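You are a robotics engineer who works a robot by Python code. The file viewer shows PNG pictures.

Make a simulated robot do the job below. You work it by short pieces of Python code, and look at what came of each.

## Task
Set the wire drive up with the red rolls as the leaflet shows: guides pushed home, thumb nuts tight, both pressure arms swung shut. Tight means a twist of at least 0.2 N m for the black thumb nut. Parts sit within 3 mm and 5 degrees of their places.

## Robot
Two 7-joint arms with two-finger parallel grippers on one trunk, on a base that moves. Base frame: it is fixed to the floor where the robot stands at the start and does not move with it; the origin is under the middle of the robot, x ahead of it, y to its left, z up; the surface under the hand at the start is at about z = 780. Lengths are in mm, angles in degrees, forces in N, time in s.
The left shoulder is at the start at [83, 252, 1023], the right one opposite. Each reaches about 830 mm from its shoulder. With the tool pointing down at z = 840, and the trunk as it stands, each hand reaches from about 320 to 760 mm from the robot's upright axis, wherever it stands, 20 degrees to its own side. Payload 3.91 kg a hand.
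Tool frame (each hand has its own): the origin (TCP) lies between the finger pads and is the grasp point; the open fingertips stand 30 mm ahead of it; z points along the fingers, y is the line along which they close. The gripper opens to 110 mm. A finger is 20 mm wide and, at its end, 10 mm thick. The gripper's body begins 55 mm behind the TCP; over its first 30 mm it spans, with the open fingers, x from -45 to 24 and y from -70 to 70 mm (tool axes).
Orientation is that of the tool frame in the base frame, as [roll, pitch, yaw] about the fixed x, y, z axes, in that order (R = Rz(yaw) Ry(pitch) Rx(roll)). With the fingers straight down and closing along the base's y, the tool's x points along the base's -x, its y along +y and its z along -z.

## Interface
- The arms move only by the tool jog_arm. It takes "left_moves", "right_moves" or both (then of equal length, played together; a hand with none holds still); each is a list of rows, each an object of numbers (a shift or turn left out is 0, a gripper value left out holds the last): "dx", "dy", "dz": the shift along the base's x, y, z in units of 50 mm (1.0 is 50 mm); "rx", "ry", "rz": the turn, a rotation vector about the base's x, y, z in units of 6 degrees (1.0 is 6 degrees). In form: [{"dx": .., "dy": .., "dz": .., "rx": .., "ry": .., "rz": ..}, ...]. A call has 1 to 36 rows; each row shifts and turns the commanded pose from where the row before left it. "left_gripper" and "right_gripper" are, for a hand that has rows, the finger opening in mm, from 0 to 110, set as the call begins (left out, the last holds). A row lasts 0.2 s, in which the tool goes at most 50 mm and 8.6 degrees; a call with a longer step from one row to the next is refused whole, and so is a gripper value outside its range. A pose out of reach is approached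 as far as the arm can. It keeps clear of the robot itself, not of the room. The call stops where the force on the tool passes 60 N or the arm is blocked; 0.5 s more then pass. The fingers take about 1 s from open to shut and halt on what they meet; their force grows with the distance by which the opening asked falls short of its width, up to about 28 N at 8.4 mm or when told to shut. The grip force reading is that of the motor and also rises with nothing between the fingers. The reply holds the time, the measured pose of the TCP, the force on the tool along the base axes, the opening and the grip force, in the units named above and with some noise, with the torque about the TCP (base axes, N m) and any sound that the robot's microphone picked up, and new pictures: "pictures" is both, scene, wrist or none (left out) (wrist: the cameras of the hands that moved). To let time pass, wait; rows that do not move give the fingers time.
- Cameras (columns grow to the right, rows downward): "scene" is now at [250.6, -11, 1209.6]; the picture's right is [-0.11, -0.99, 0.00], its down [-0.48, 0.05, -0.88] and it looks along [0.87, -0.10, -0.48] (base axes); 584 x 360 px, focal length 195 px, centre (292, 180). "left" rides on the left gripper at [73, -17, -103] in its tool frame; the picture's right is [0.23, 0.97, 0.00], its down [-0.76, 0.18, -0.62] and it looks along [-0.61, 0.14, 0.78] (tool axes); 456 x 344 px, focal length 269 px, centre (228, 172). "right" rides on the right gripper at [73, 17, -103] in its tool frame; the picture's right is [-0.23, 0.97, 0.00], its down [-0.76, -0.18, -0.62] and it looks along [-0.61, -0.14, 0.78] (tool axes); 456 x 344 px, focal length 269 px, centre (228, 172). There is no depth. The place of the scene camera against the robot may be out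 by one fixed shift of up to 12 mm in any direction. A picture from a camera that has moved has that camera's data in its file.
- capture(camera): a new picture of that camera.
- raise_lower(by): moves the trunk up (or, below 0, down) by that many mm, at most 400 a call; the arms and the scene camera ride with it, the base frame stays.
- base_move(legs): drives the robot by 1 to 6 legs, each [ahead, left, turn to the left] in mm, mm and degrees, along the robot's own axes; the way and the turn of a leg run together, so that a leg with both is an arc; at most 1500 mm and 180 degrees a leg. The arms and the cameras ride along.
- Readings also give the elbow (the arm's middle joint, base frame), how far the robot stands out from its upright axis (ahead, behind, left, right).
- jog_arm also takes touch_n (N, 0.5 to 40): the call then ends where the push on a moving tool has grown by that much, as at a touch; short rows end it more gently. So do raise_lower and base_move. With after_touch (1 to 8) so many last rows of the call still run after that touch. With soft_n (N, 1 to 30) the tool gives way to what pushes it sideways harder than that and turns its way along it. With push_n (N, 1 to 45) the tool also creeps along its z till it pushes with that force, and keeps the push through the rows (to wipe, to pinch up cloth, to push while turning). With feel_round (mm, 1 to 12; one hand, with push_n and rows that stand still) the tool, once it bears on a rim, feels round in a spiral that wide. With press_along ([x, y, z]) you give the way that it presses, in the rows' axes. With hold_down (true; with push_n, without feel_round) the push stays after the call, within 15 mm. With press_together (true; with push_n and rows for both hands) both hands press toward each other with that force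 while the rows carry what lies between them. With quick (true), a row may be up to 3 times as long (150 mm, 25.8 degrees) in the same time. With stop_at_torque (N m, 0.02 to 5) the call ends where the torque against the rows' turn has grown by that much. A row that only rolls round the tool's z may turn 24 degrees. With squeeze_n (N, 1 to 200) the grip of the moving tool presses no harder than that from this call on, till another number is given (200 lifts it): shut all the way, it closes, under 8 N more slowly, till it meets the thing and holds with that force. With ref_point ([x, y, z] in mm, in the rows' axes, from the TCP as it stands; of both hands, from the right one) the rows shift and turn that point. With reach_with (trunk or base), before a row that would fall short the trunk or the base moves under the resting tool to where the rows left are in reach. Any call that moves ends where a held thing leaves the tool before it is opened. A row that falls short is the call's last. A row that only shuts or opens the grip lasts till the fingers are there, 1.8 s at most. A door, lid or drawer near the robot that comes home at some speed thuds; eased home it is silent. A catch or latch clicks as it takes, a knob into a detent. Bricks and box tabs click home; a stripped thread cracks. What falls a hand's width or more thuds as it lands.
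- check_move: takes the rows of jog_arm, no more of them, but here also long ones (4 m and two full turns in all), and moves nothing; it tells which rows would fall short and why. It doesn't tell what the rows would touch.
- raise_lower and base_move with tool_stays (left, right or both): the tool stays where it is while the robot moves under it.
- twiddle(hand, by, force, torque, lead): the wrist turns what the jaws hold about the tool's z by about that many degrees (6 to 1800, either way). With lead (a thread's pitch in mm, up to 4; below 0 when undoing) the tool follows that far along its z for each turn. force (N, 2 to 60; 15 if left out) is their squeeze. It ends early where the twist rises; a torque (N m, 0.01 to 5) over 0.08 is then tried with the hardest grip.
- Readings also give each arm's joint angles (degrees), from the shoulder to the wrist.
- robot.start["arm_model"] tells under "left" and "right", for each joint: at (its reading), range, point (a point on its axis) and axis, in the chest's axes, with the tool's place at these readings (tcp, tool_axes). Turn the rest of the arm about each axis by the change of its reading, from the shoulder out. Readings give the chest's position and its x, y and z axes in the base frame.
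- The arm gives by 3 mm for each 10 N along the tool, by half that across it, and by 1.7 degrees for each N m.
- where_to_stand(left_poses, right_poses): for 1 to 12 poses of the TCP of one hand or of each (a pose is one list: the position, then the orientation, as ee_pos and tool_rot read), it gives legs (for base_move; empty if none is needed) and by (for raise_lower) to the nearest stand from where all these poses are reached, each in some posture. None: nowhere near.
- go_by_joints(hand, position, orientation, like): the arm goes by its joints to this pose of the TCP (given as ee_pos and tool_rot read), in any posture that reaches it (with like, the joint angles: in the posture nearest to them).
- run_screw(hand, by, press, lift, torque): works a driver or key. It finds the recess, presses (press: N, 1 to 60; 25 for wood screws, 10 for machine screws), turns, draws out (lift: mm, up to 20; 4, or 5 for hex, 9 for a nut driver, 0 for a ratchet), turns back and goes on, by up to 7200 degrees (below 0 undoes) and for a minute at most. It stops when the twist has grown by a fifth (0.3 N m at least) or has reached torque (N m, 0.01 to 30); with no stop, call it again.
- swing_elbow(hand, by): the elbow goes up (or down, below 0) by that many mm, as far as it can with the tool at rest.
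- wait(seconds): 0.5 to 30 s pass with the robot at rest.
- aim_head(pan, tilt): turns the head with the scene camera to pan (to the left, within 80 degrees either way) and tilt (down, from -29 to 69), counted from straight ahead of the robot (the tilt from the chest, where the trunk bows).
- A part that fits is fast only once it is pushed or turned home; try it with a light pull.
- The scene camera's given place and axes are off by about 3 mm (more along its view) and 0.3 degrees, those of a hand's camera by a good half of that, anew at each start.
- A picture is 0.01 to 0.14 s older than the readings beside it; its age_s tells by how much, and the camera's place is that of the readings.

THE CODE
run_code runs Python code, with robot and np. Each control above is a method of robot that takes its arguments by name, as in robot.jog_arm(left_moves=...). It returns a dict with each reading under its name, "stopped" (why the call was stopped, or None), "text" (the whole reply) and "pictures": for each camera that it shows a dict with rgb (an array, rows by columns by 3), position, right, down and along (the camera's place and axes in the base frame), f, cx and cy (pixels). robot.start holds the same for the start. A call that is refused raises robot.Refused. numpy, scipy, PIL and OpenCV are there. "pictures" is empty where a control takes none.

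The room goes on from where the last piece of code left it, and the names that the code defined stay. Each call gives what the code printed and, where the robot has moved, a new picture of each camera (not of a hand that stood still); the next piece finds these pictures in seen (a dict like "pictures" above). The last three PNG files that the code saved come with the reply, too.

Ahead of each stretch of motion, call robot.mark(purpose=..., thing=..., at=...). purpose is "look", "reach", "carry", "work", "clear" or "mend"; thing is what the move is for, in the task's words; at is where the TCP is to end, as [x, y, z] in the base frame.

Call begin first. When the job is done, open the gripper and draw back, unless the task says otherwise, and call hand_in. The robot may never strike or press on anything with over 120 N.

Request:
begin()

```text
The code runs in /workdir/runs/start0.
time_s: 0.0
left_ee_pos: [431.5, 21.2, 1175.9]
left_tool_rot: [180.0, -0.1, -180.0]
left_contact_force: [-0.1, -0.8, 0.6]
left_ft_torque: [-0.03, -0.01, 0.02]
left_finger_gap: 109.7
left_grasp_force: 0.1
left_joint angles: [159.7, 10.2, -75.7, 76.5, 122.1, -115.2, 78.2]
left_elbow: [354.2, 281.8, 1221.0]
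right_ee_pos: [329.1, -280.2, 1148.6]
right_tool_rot: [-179.9, 0.0, 179.9]
right_contact_force: [-0.2, 0.6, -0.7]
right_ft_torque: [0.0, -0.01, 0.01]
right_finger_gap: 110.0
right_grasp_force: 0.0
right_joint angles: [35.6, 134.2, 39.0, 113.8, 146.5, -98.4, 44.2]
right_elbow: [101.6, -479.8, 1270.1]
trunk travel left (down, up): [-283.0, 231.0]
robot x, y, heading: [2.4, 0.3, -0.2]
stands out: [476.0, 318.0, 355.0, 558.0]
chest position: [67.3, -0.3, 1034.1]
chest axes: [[0.8241, 0.0, -0.5664], [0.0, 1.0, 0.0], [0.5664, 0.0, 0.8241]]
head pan, tilt: [-6.2, 28.8]
at 0 s; pictures: scene, right, left
```

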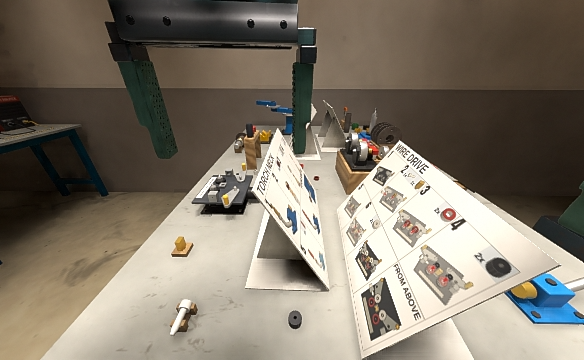

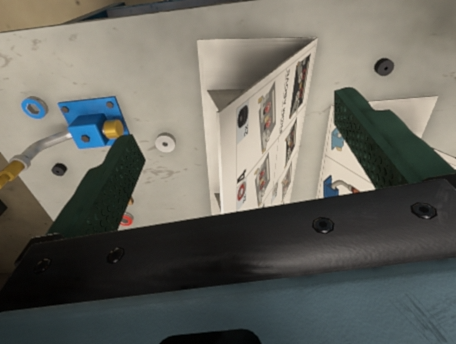

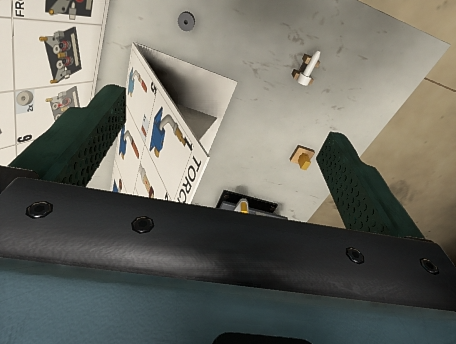

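```python
from PIL import Image
import os, json
print(os.getcwd())
print(robot.start.keys())
print(robot.start["text"])
print(robot.start["arm_model"])
def save(p, name, s=3, box=None):
    im=Image.fromarray(np.array(p['rgb']).astype(np.uint8))
    if box: im=im.crop(box)
    im=im.resize((int(im.width*s),int(im.height*s)),Image.LANCZOS)
    im.save(name)
for k,p in robot.start['pictures'].items():
    print(k,{a:(b if a!='rgb' else b.shape) for a,b in p.items()})
    save(p,k+'.png')
```

```text
/workdir/runs/start0
dict_keys(['stopped', 'text', 'time_s', 'left_ee_pos', 'left_tool_rot', 'left_contact_force', 'left_ft_torque', 'left_finger_gap', 'left_grasp_force', 'left_joint angles', 'left_elbow', 'right_ee_pos', 'right_tool_rot', 'right_contact_force', 'right_ft_torque', 'right_finger_gap', 'right_grasp_force', 'right_joint angles', 'right_elbow', 'trunk travel left (down, up)', 'robot x, y, heading', 'stands out', 'chest position', 'chest axes', 'head pan, tilt', 'pictures', 'arm_model'])
time_s: 0.0
left_ee_pos: [431.5, 21.2, 1175.9]
left_tool_rot: [180.0, -0.1, -180.0]
left_contact_force: [-0.1, -0.8, 0.6]
left_ft_torque: [-0.03, -0.01, 0.02]
left_finger_gap: 109.7
left_grasp_force: 0.1
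left_joint angles: [159.7, 10.2, -75.7, 76.5, 122.1, -115.2, 78.2]
left_elbow: [354.2, 281.8, 1221.0]
right_ee_pos: [329.1, -280.2, 1148.6]
right_tool_rot: [-179.9, 0.0, 179.9]
right_contact_force: [-0.2, 0.6, -0.7]
right_ft_torque: [0.0, -0.01, 0.01]
right_finger_gap: 110.0
right_grasp_force: 0.0
right_joint angles: [35.6, 134.2, 39.0, 113.8, 146.5, -98.4, 44.2]
right_elbow: [101.6, -479.8, 1270.1]
trunk travel left (down, up): [-283.0, 231.0]
robot x, y, heading: [2.4, 0.3, -0.2]
stands out: [476.0, 318.0, 355.0, 558.0]
chest position: [67.3, -0.3, 1034.1]
chest axes: [[0.8241, 0.0, -0.5664], [0.0, 1.0, 0.0], [0.5664, 0.0, 0.8241]]
head pan, tilt: [-6.2, 28.8]
{'left': {'at': [159.71, 10.17, -75.66, 76.49, 122.11, -115.17, 78.16], 'range': [[-66.0, 170.0], [-23.0, 147.0], [-147.0, 147.0], [2.0, 144.0], [-164.0, 164.0], [-115.0, 115.0], [-172.0, 172.0]], 'point': [[20.0, 182.0, 0.0], [20.0, 252.0, 0.0], [54.1, 269.6, 92.2], [128.4, 282.2, 314.6], [130.9, 206.9, 384.6], [112.4, 21.8, 479.7], [143.6, 21.8, 434.4]], 'axis': [[0.0, -1.0, 0.0], [-0.9379, 0.0, 0.3468], [-0.3413, -0.1766, -0.9232], [0.9239, -0.2437, -0.295], [0.0884, 0.886, -0.4552], [-0.8064, -0.2046, -0.5548], [-0.5668, -0.0002, 0.8239]], 'slides': [False, False, False, False, False, False, False], 'tcp': [220.1, 21.8, 323.1], 'tool_axes': [[-0.8239, 0.0005, -0.5668], [0.0003, 1.0, 0.0004], [0.5668, 0.0002, -0.8239]]}, 'right': {'at': [35.57, 134.16, 38.98, 113.75, 146.49, -98.35, 44.21], 'range': [[-66.0, 170.0], [-23.0, 147.0], [-147.0, 147.0], [2.0, 144.0], [-164.0, 164.0], [-115.0, 115.0], [-172.0, 172.0]], 'point': [[20.0, -182.0, 0.0], [20.0, -252.0, 0.0], [-20.5, -323.6, 56.6], [-103.8, -477.6, 213.2], [-61.1, -424.2, 289.9], [43.7, -280.0, 398.9], [74.9, -280.0, 353.6]], 'axis': [[0.0, -1.0, 0.0], [-0.8134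, 0.0, -0.5817], [-0.4053, -0.7174, 0.5667], [-0.836, 0.5416, 0.0878], [0.5018, 0.69, 0.5216], [0.5746, -0.7166, 0.3953], [0.5668, 0.0, -0.8238]], 'slides': [False, False, False, False, False, False, False], 'tcp': [151.4, -280.0, 242.3], 'tool_axes': [[-0.8238, -0.0002, -0.5668], [-0.0002, 1.0, -0.0001], [0.5668, 0.0, -0.8238]]}}
scene {'position': array([ 250.6,  -11. , 1209.6]), 'right': array([-0.1086, -0.9941,  0.    ]), 'down': array([-0.4791,  0.0523, -0.8762]), 'along': array([ 0.871 , -0.0952, -0.4819]), 'f': 194.6, 'cx': 292.0, 'cy': 180.0, 'age_s': 0.044, 'rgb': (360, 584, 3)}
right {'position': array([ 257.5, -263.1, 1252.6]), 'right': array([ 2.268e-01,  9.739e-01, -7.000e-04]), 'down': array([ 0.7608, -0.1767,  0.6244]), 'along': array([ 0.608 , -0.1421, -0.7811]), 'f': 268.6, 'cx': 228.0, 'cy': 172.0, 'age_s': 0.024, 'rgb': (344, 456, 3)}
left {'position': array([ 359. ,    5.9, 1279.7]), 'right': array([-2.284e-01,  9.736e-01,  7.000e-04]), 'down': array([0.7612, 0.1782, 0.6235]), 'along': array([ 0.607 ,  0.1429, -0.7818]), 'f': 268.6, 'cx': 228.0, 'cy': 172.0, 'age_s': 0.036, 'rgb': (344, 456, 3)}
at 0 s; pictures: scene.png, right.png, left.png
```

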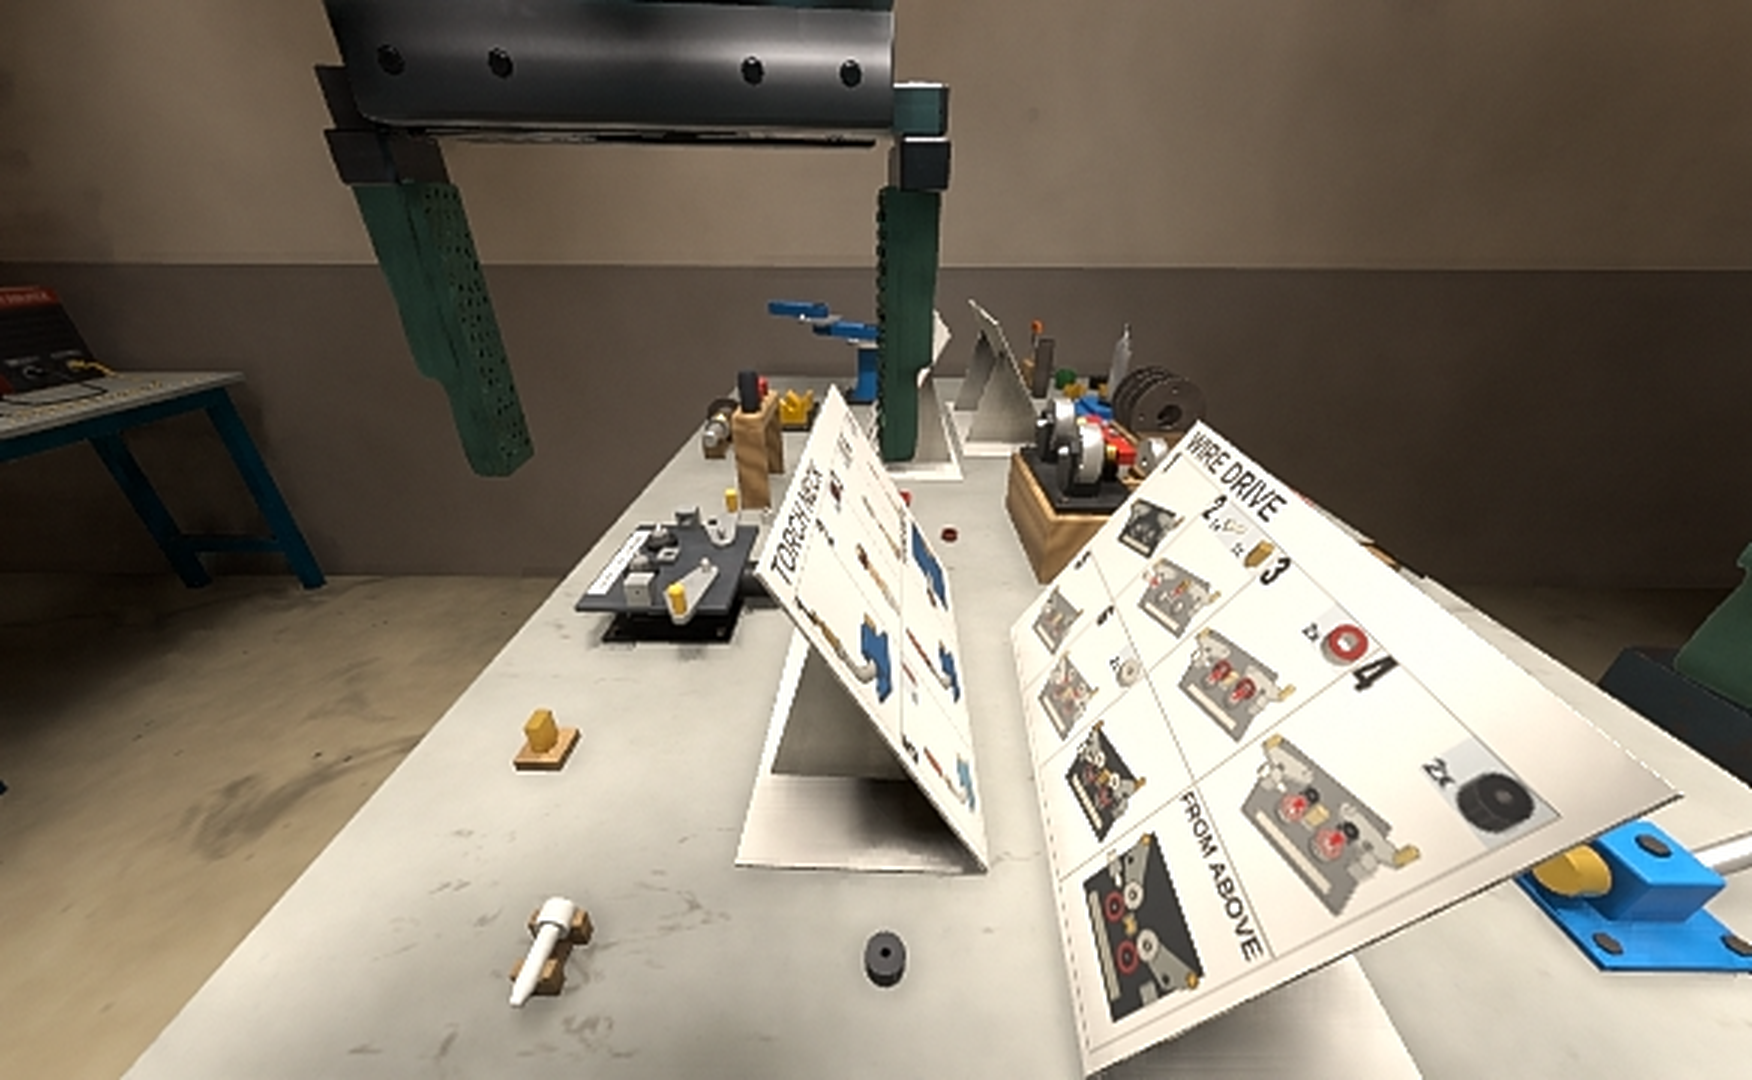

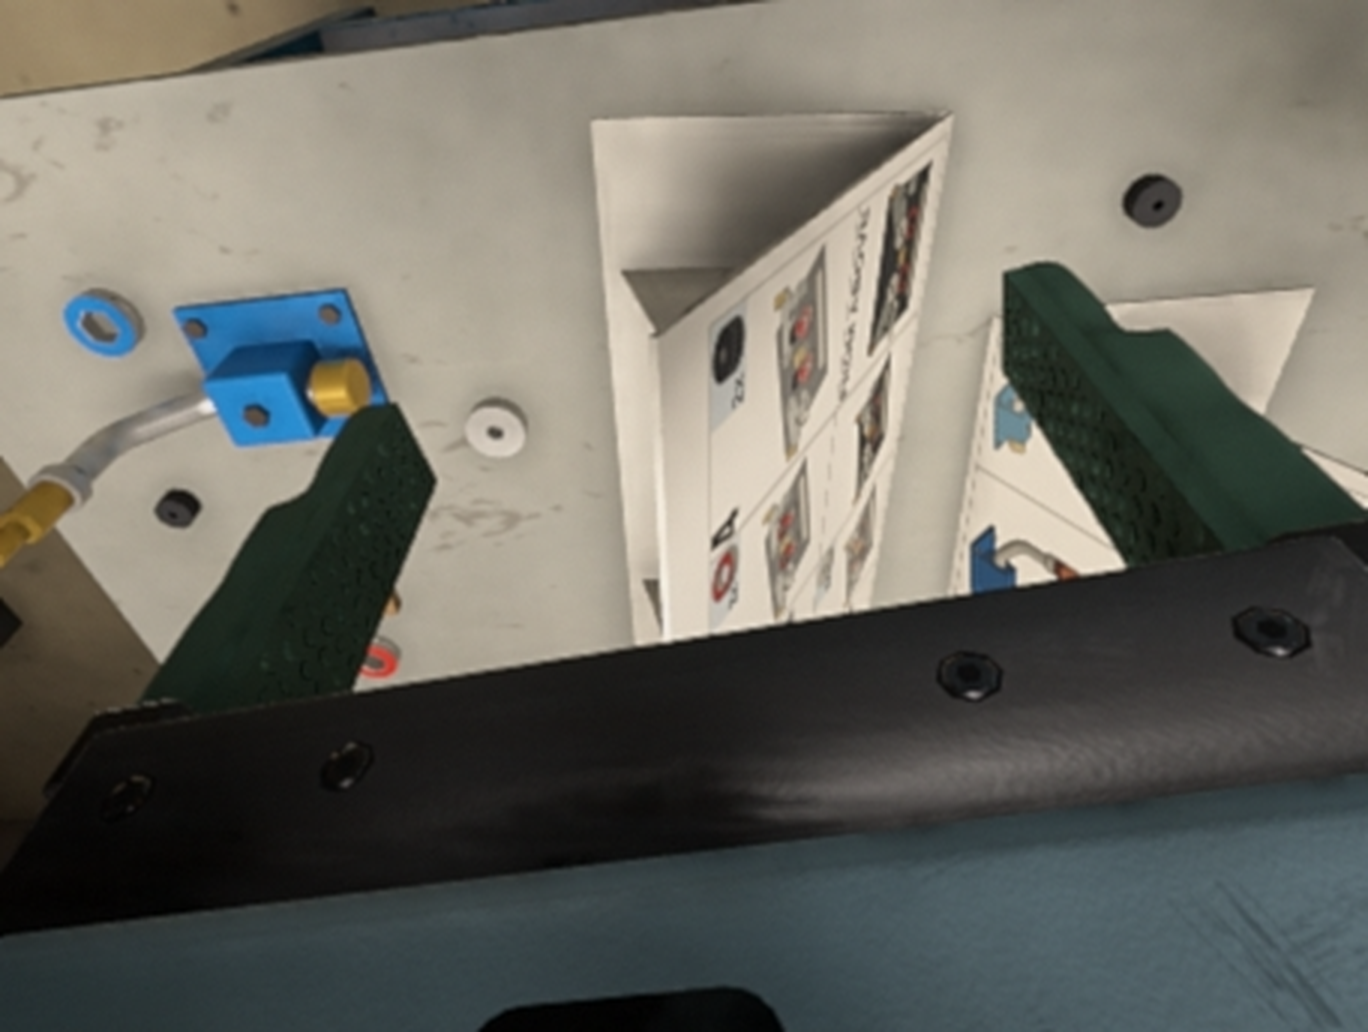

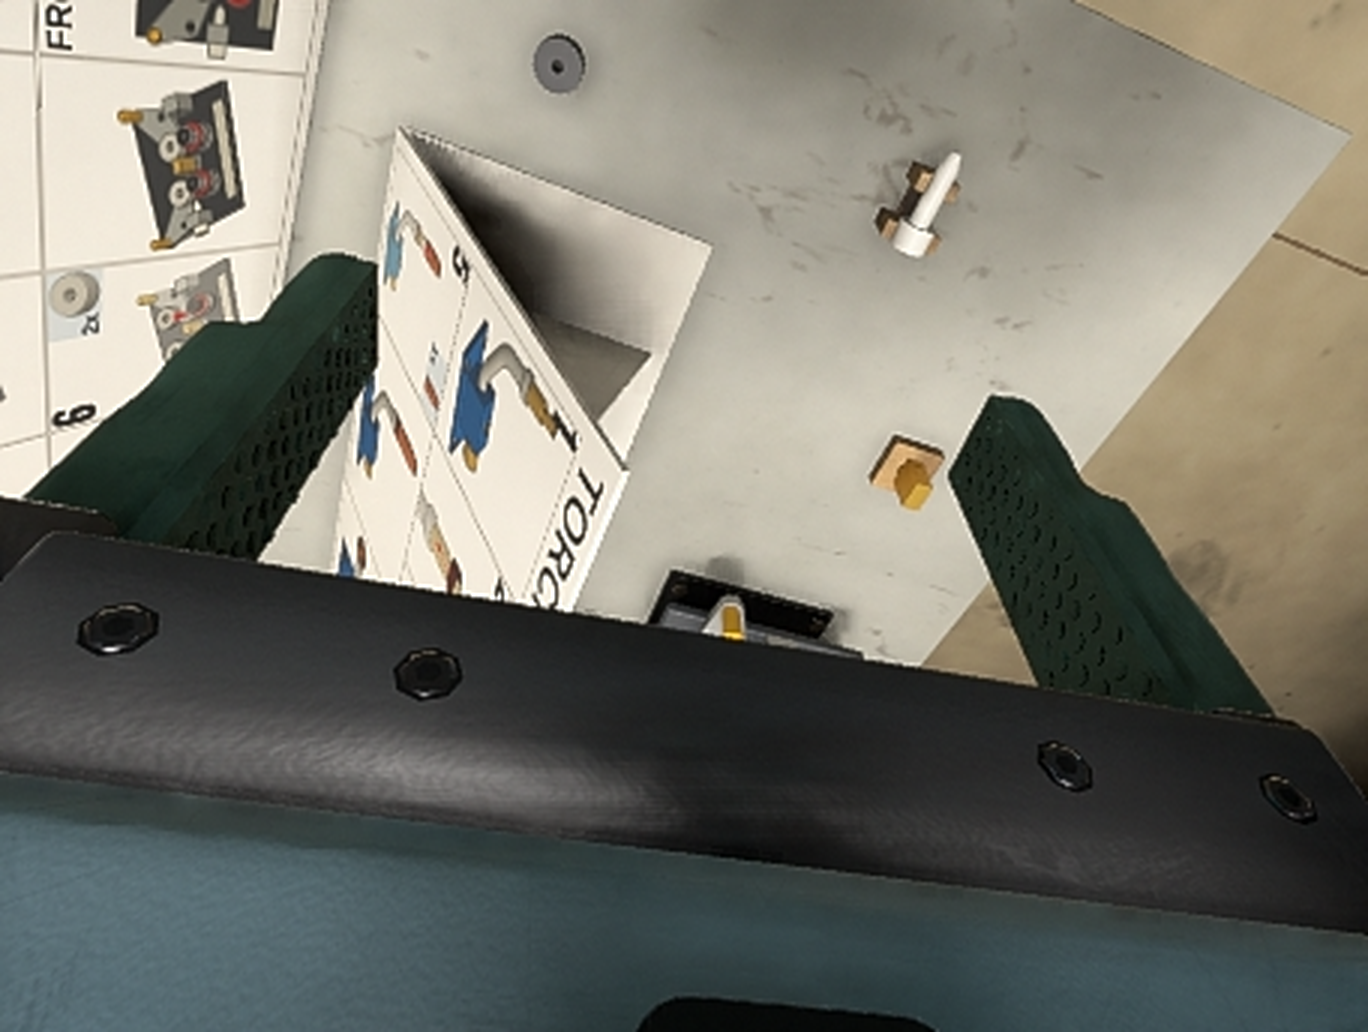

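```python
import cv2
def ray(p,u,v):
    d=np.array(p['along'])+np.array(p['right'])*(u-p['cx'])/p['f']+np.array(p['down'])*(v-p['cy'])/p['f']
    return d/np.linalg.norm(d)
def hit(p,u,v,z):
    d=ray(p,u,v);o=np.array(p['position'])
    return o+d*(z-o[2])/d[2]
def proj(p,X):
    d=np.array(X,float)-np.array(p['position'])
    a=d@np.array(p['along'])
    return np.stack([p['cx']+p['f']*(d@np.array(p['right']))/a,p['cy']+p['f']*(d@np.array(p['down']))/a],-1)
def tri(obs):
    A=np.zeros((3,3));b=np.zeros(3)
    for p,u,v in obs:
        d=ray(p,u,v);M=np.eye(3)-np.outer(d,d);A+=M;b+=M@np.array(p['position'])
    X=np.linalg.solve(A,b)
    return X,[np.round(proj(p,X)-[u,v],1) for p,u,v in obs]
np.set_printoptions(precision=1,suppress=True)
P0=robot.start['pictures'];S,L,Rr=P0['scene'],P0['left'],P0['right']
print('table left edge',hit(S,120/3,1080/3,780),hit(S,735/3,380/3,780),hit(L,1350/3,130/3,780),hit(L,1075/3,0,780))
print('near edge', hit(Rr,0,97/3,780),hit(Rr,760/3,0,780), 'right edge',hit(Rr,0,460/3,780),hit(Rr,160/3,665/3,780))
print('black nut',tri([(S,885/3,952/3),(L,558/3,66/3),(Rr,1158/3,205/3)]))
print('brass',tri([(S,540/3,715/3),(L,918/3,495/3)]))
print('white tip',tri([(S,517/3,1003/3),(L,955/3,155/3)]))
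print('leaflet bottom corner',hit(Rr,950/3,113/3,780),hit(S,1087/3,1078/3,780),hit(S,1008/3,632/3,780))
print('leaflet top corner',tri([(S,1683/3,797/3),(Rr,655/3,335/3)]))
print('torch top corner',tri([(S,757/3,572/3),(L,627/3,467/3)]))
print('torch base',hit(S,736/3,864/3,780),hit(S,988/3,872/3,780))
print('drive base',hit(S,602/3,641/3,780),hit(S,732/3,641/3,780))
print('red small',hit(S,949/3,537/3,782),hit(S,905/3,497/3,785))
print('blue',hit(Rr,100/3,322/3,790),'white',hit(Rr,495/3,432/3,790),'black',hit(Rr,178/3,510/3,790),'red',hit(Rr,378/3,660/3,790))
# multi-frame average
def avg(cam,n=8):
    ps=[robot.capture(camera=cam)['pictures'][cam] for i in range(n)]
    p=dict(ps[-1]);p['rgb']=np.mean([q['rgb'].astype(float) for q in ps],0)
    for k in ['position','right','down','along']: p[k]=np.mean([q[k] for q in ps],0)
    return p
Sa=avg('scene')
save(Sa,'a.png',7,(330,135,565,360))
save(Sa,'b.png',8,(180,90,420,230))
```

```text
table left edge [439.6 401.4 780. ] [2078.3  221.   780. ] [383.8 404.9 780. ] [362.7 218.  780. ]
near edge [ 266.  -638.1  780. ] [ 314.4 -237.9  780. ] right edge [ 465.5 -811.8  780. ] [ 684.6 -837.2  780. ]
black nut (array([453.7, -40. , 795. ]), [array([ 0.5, -1.7]), array([0.3, 1.1]), array([ 0.2, -2.5])])
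brass (array([651.8, 240.8, 831.4]), [array([-0.7,  0. ]), array([-0.8, -0.1])])
white tip (array([444.3, 182.3, 801.1]), [array([ 0.2, -0. ]), array([0.1, 0. ])])
leaflet bottom corner [ 388.2 -147.4  780. ] [ 380.6 -146.4  780. ] [ 784.8 -227.   780. ]
leaflet top corner (array([ 353.3, -294.8, 1040.4]), [array([-2.6, -2.9]), array([-0.9, -3.2])])
torch top corner (array([ 527.4,   24.3, 1040.4]), [array([-0., -0.]), array([-0.1,  0. ])])
torch base [530.7  65.4 780. ] [ 503.8 -123.3  780. ]
drive base [819.6 247.  780. ] [803.2  96.9 780. ]
red small [1020.8 -207.8  782. ] [1167.1 -162.   785. ]
blue [ 386.9 -663.3  790. ] white [ 517.5 -455.6  790. ] black [ 528.4 -706.3  790. ] red [ 712.2 -638.8  790. ]
at 0 s; pictures: a.png, b.png
```

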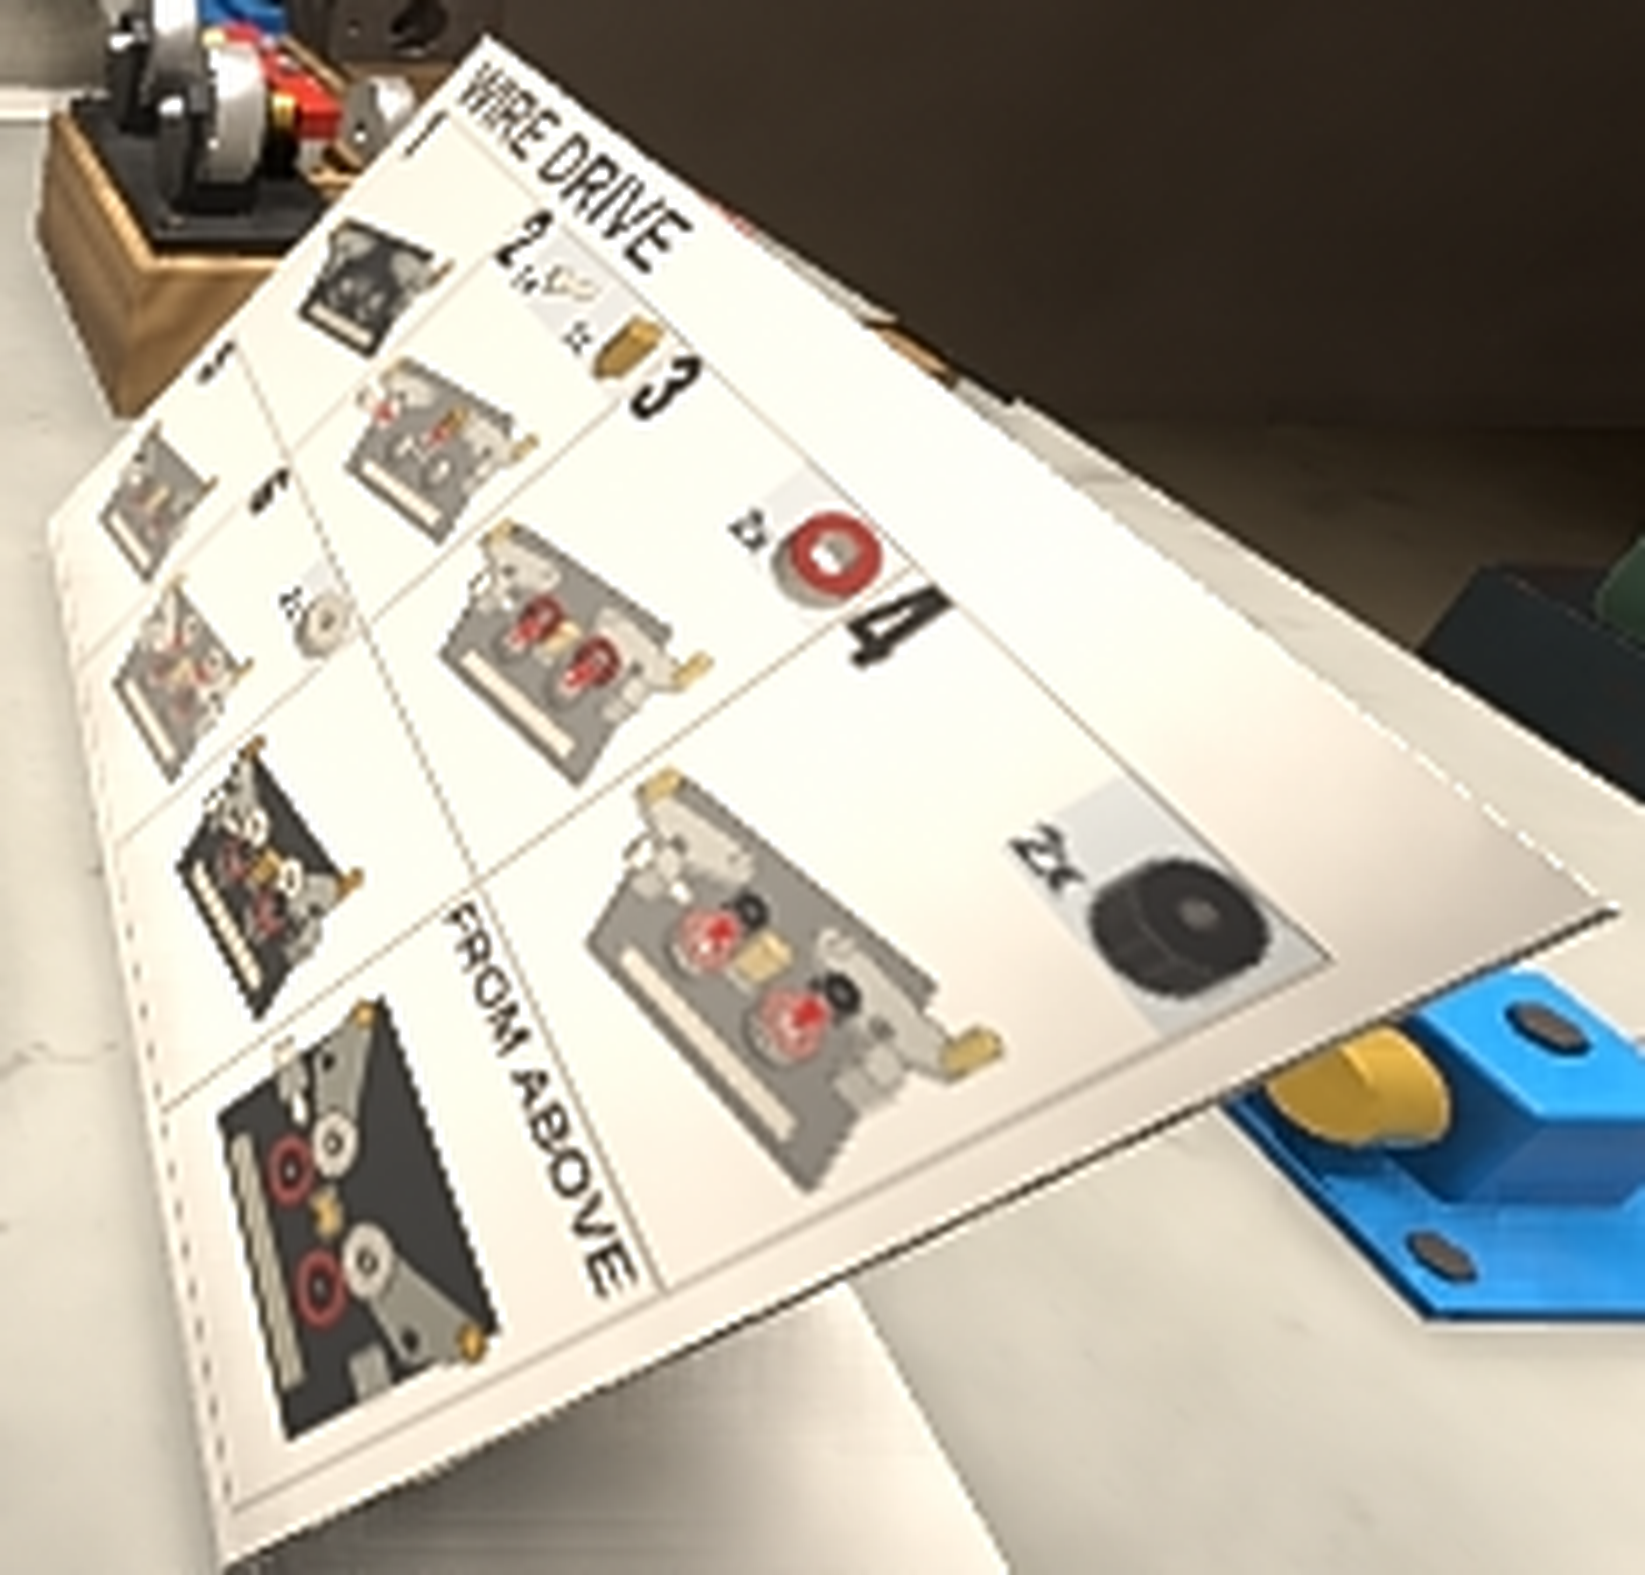

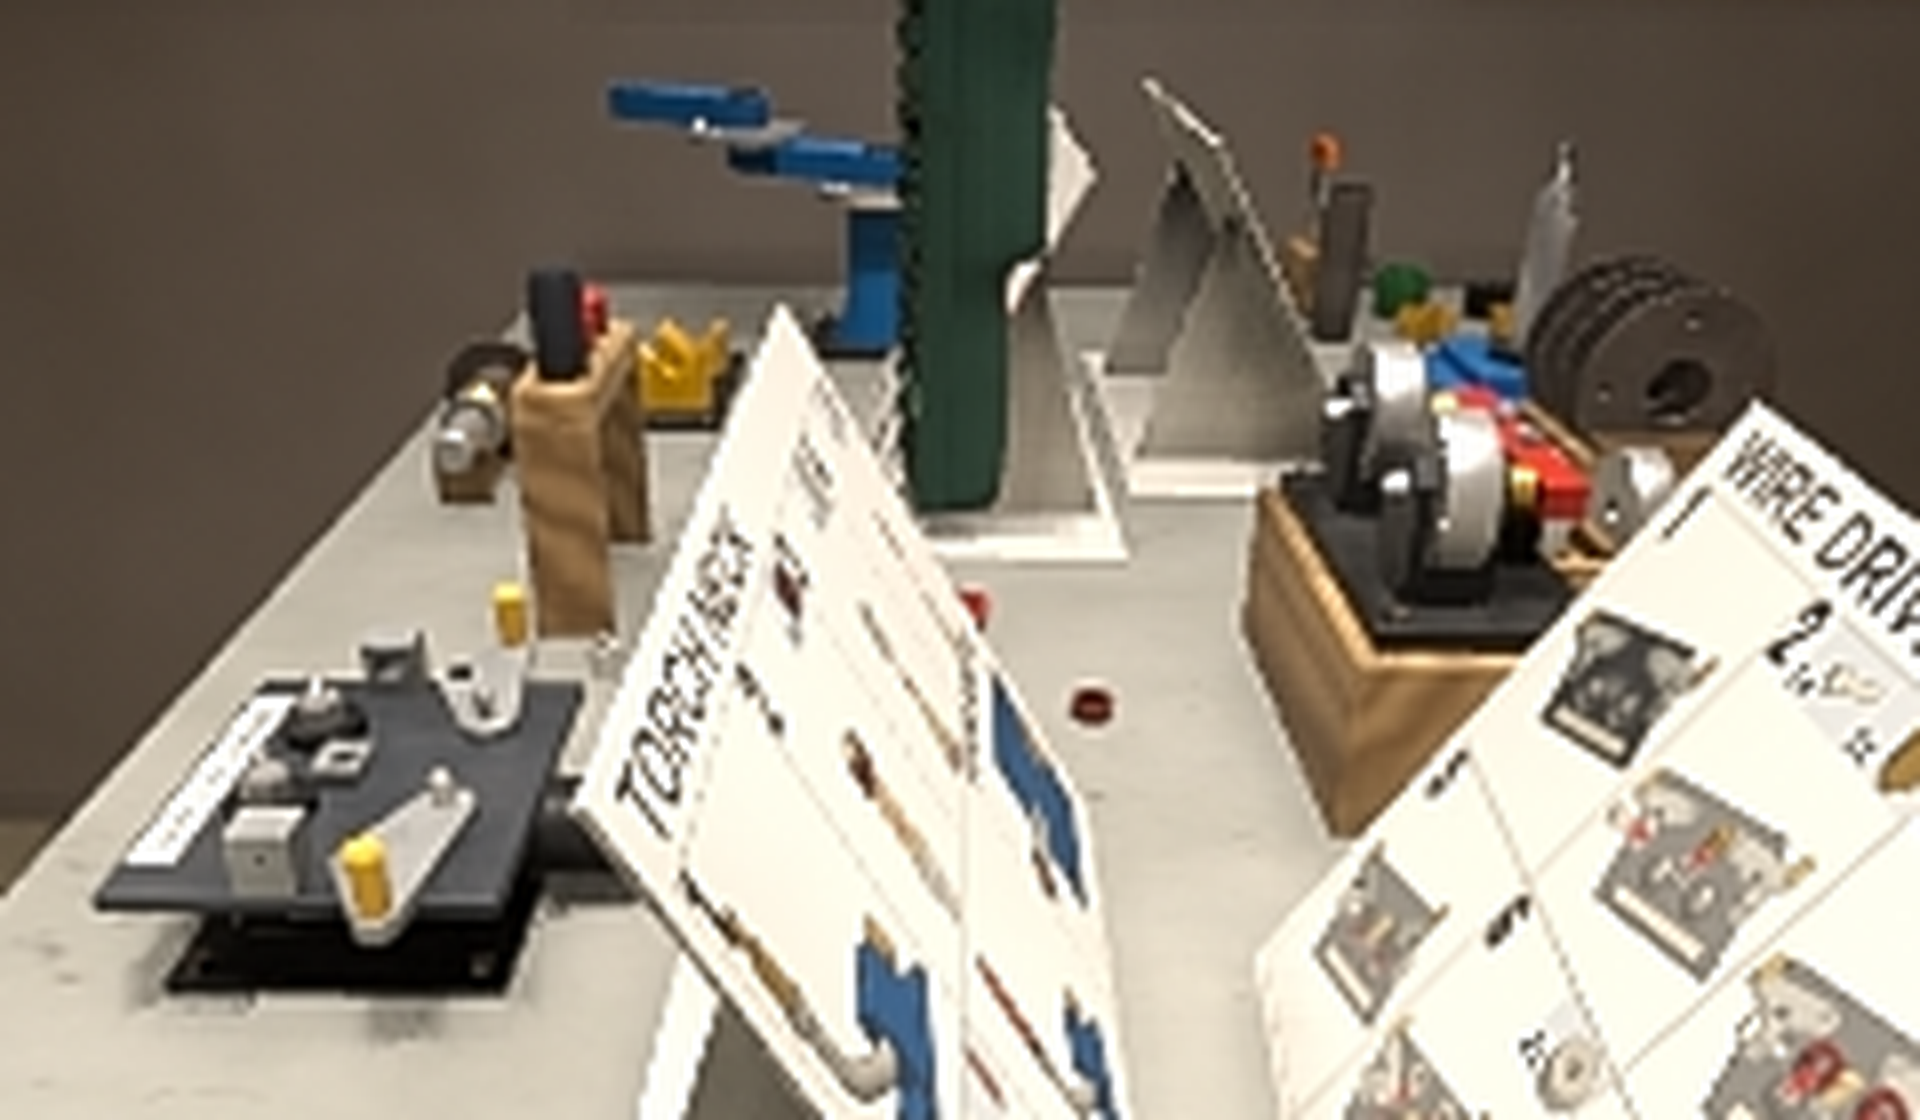

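```python
def rect(p,pts,W,H,name):
    M=cv2.getPerspectiveTransform(np.float32([[0,0],[W,0],[W,H],[0,H]]),np.float32(pts)-0.5)
    im=cv2.warpPerspective(np.array(p['rgb']).astype(np.float32),M,(W,H),flags=cv2.INTER_LANCZOS4|cv2.WARP_INVERSE_MAP)
    Image.fromarray(np.clip(im,0,255).astype(np.uint8)).save(name)
c=lambda x,y:(330+x/7,135+y/7)
rect(Sa,[c(485,35),c(1622,910),c(222,1568),c(45,520)],1800,1270,'a.png')
La=avg('left');Ra=avg('right')
save(La,'b.png',10,(0,0,120,150))
save(Ra,'c.png',8,(0,80,200,240))
```

```text
at 0 s; pictures: a.png, b.png, c.png
```

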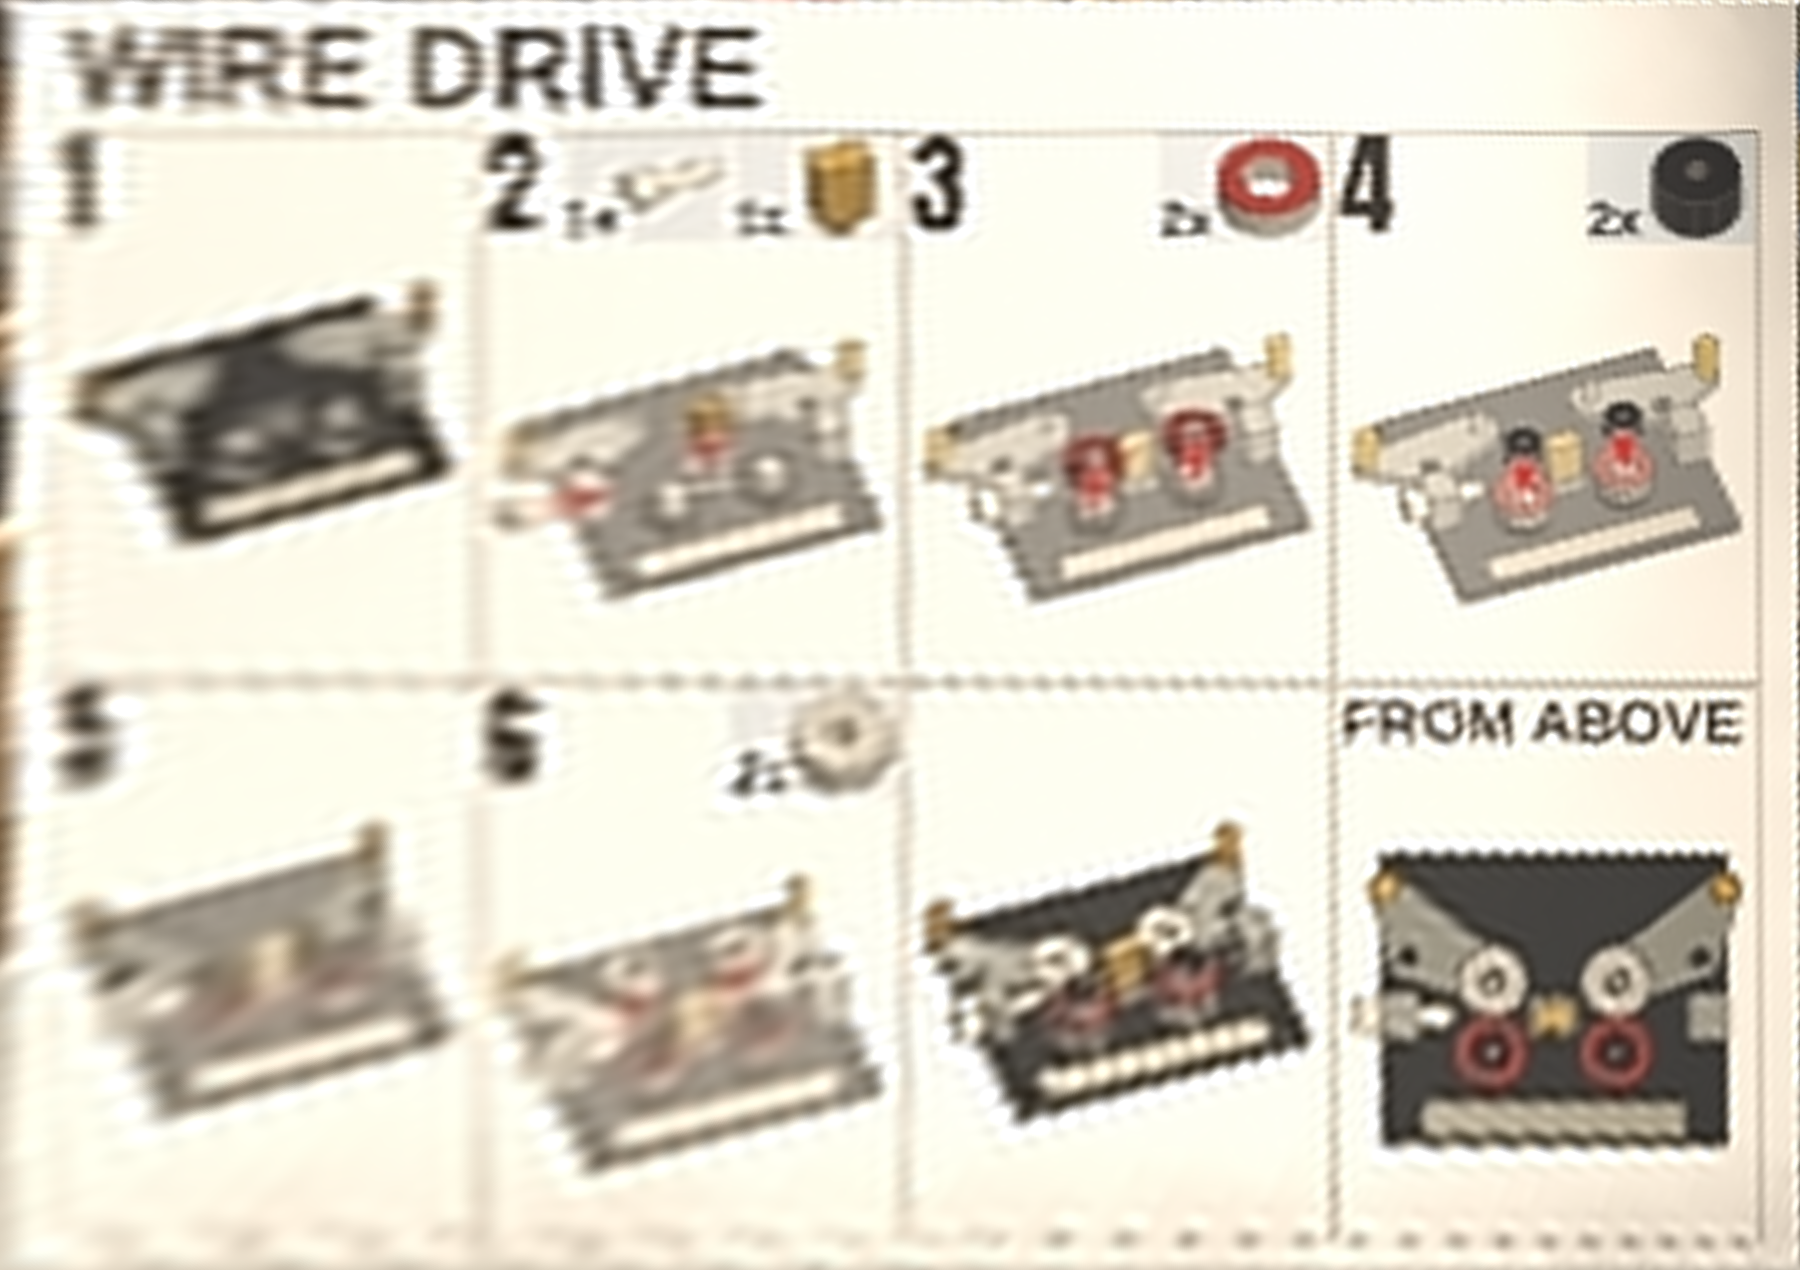

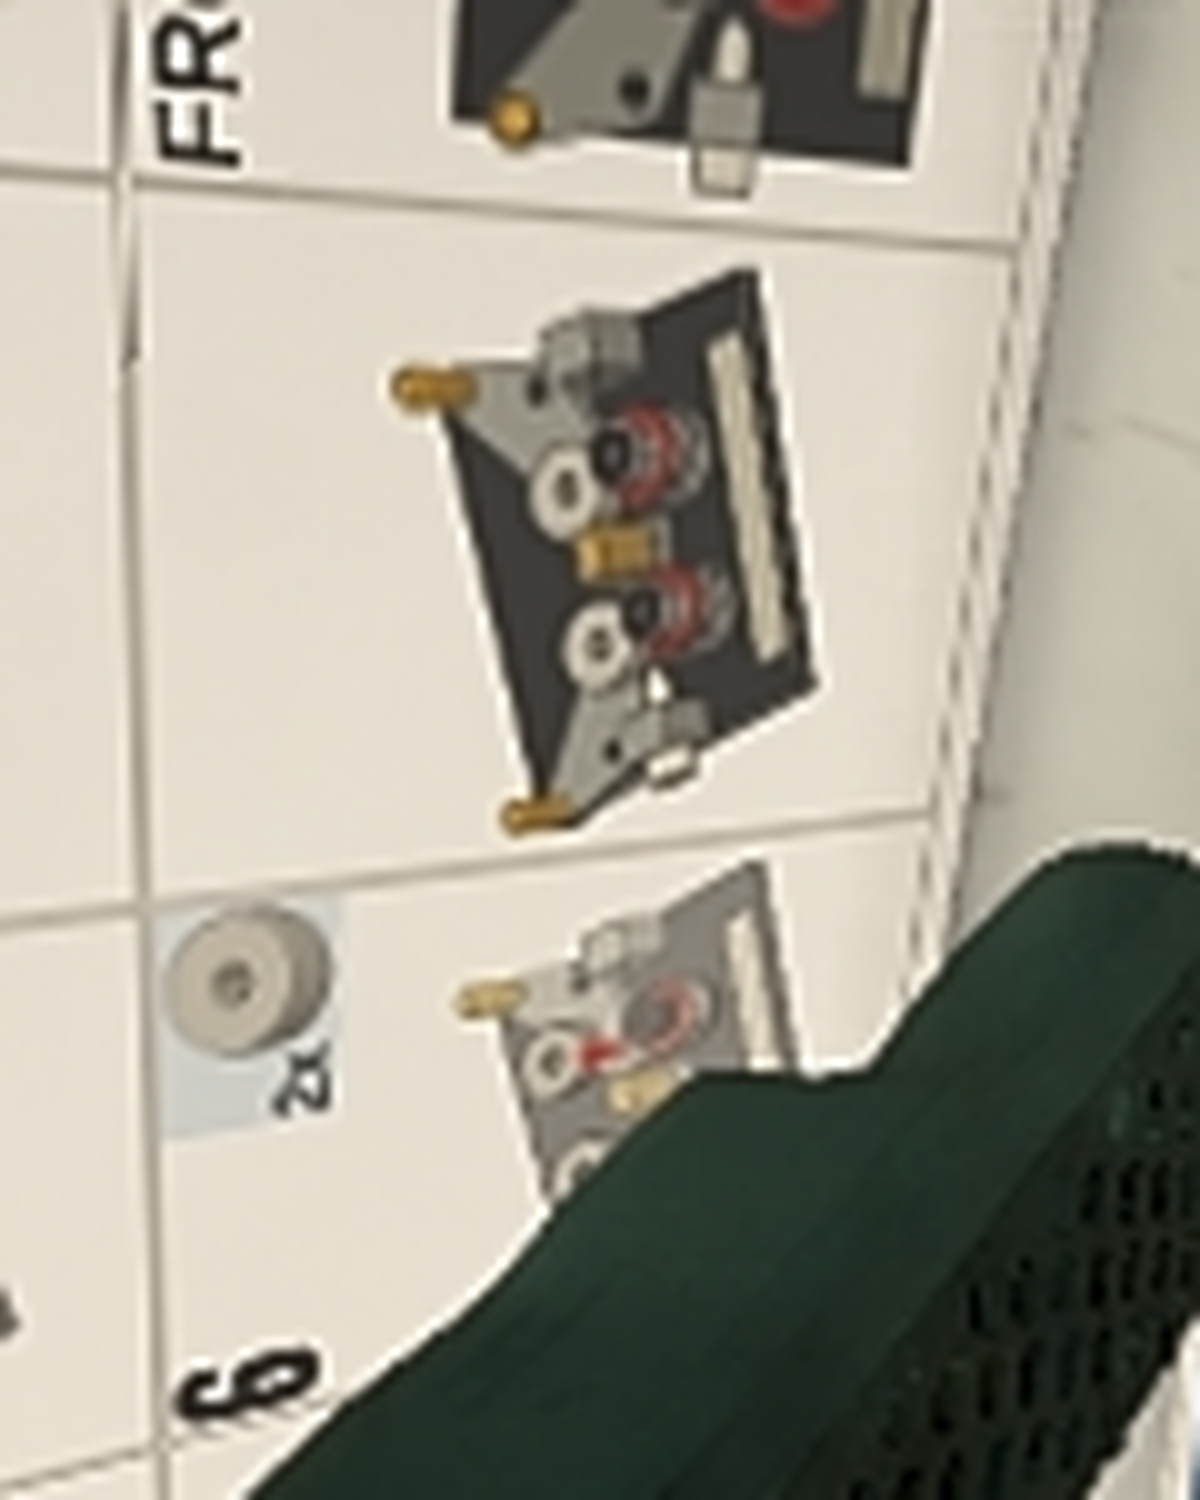

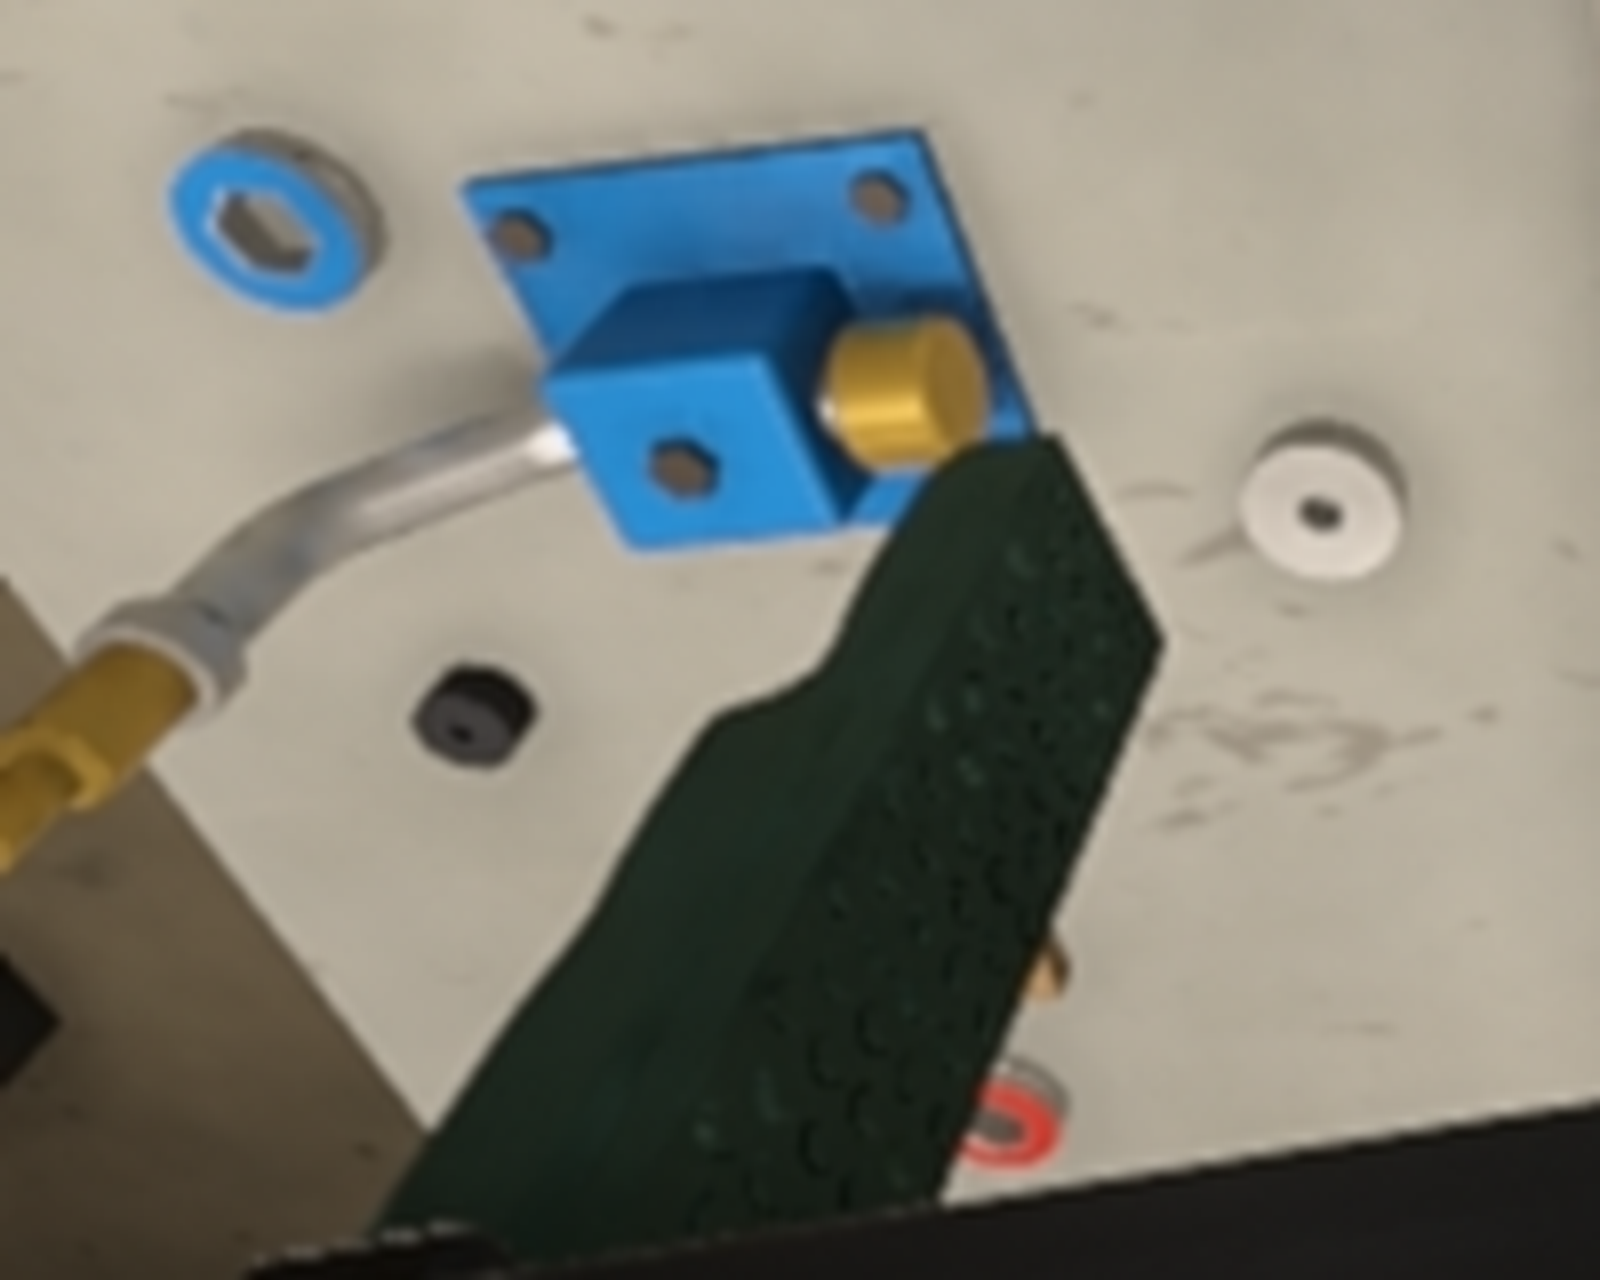

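```python
print('other table legs',hit(S,313/3,587/3,0),hit(S,195/3,585/3,0),hit(S,0,790/3,0),'top corner',hit(S,243/3,374/3,780),hit(S,0,430/3,780),'wall',hit(S,450/3,575/3,0))
robot.mark(purpose="look",thing="parts of the wire drive",at=list(robot.start['right_ee_pos']))
r=robot.aim_head(pan=-55,tilt=42)
print(r['text'])
S1=avg('scene');save(S1,'a.png',3)
```

```text
other table legs [2302.6 1888.9    0. ] [2365.7 2341.2    0. ] [1420.2 1991.4    0. ] top corner [2327.  1775.3  780. ] [1775.1 1869.3  780. ] wall [2336.3 1422.4    0. ]
time_s: 1.2
left_ee_pos: [431.5, 21.2, 1175.9]
left_tool_rot: [180.0, -0.1, -180.0]
left_contact_force: [-0.2, 0.6, 0.5]
left_ft_torque: [-0.01, 0.02, 0.03]
left_finger_gap: 109.7
left_grasp_force: 0.0
left_joint angles: [159.7, 10.2, -75.7, 76.5, 122.1, -115.2, 78.2]
left_elbow: [354.2, 281.8, 1221.0]
right_ee_pos: [329.1, -280.2, 1148.6]
right_tool_rot: [-179.9, 0.0, 179.9]
right_contact_force: [0.2, -0.3, 0.7]
right_ft_torque: [0.0, 0.01, -0.03]
right_finger_gap: 110.0
right_grasp_force: 0.0
right_joint angles: [35.6, 134.2, 39.0, 113.8, 146.5, -98.4, 44.2]
right_elbow: [101.7, -478.6, 1265.7]
trunk travel left (down, up): [-283.0, 231.0]
robot x, y, heading: [2.4, 0.3, -0.2]
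stands out: [476.0, 318.0, 355.0, 558.0]
chest position: [67.3, -0.3, 1034.1]
chest axes: [[0.8241, 0.0, -0.5664], [0.0, 1.0, 0.0], [0.5664, 0.0, 0.8241]]
head pan, tilt: [-19.7, 32.5]
cut short: leg 1
at 1 s; pictures: scene, a.png
```

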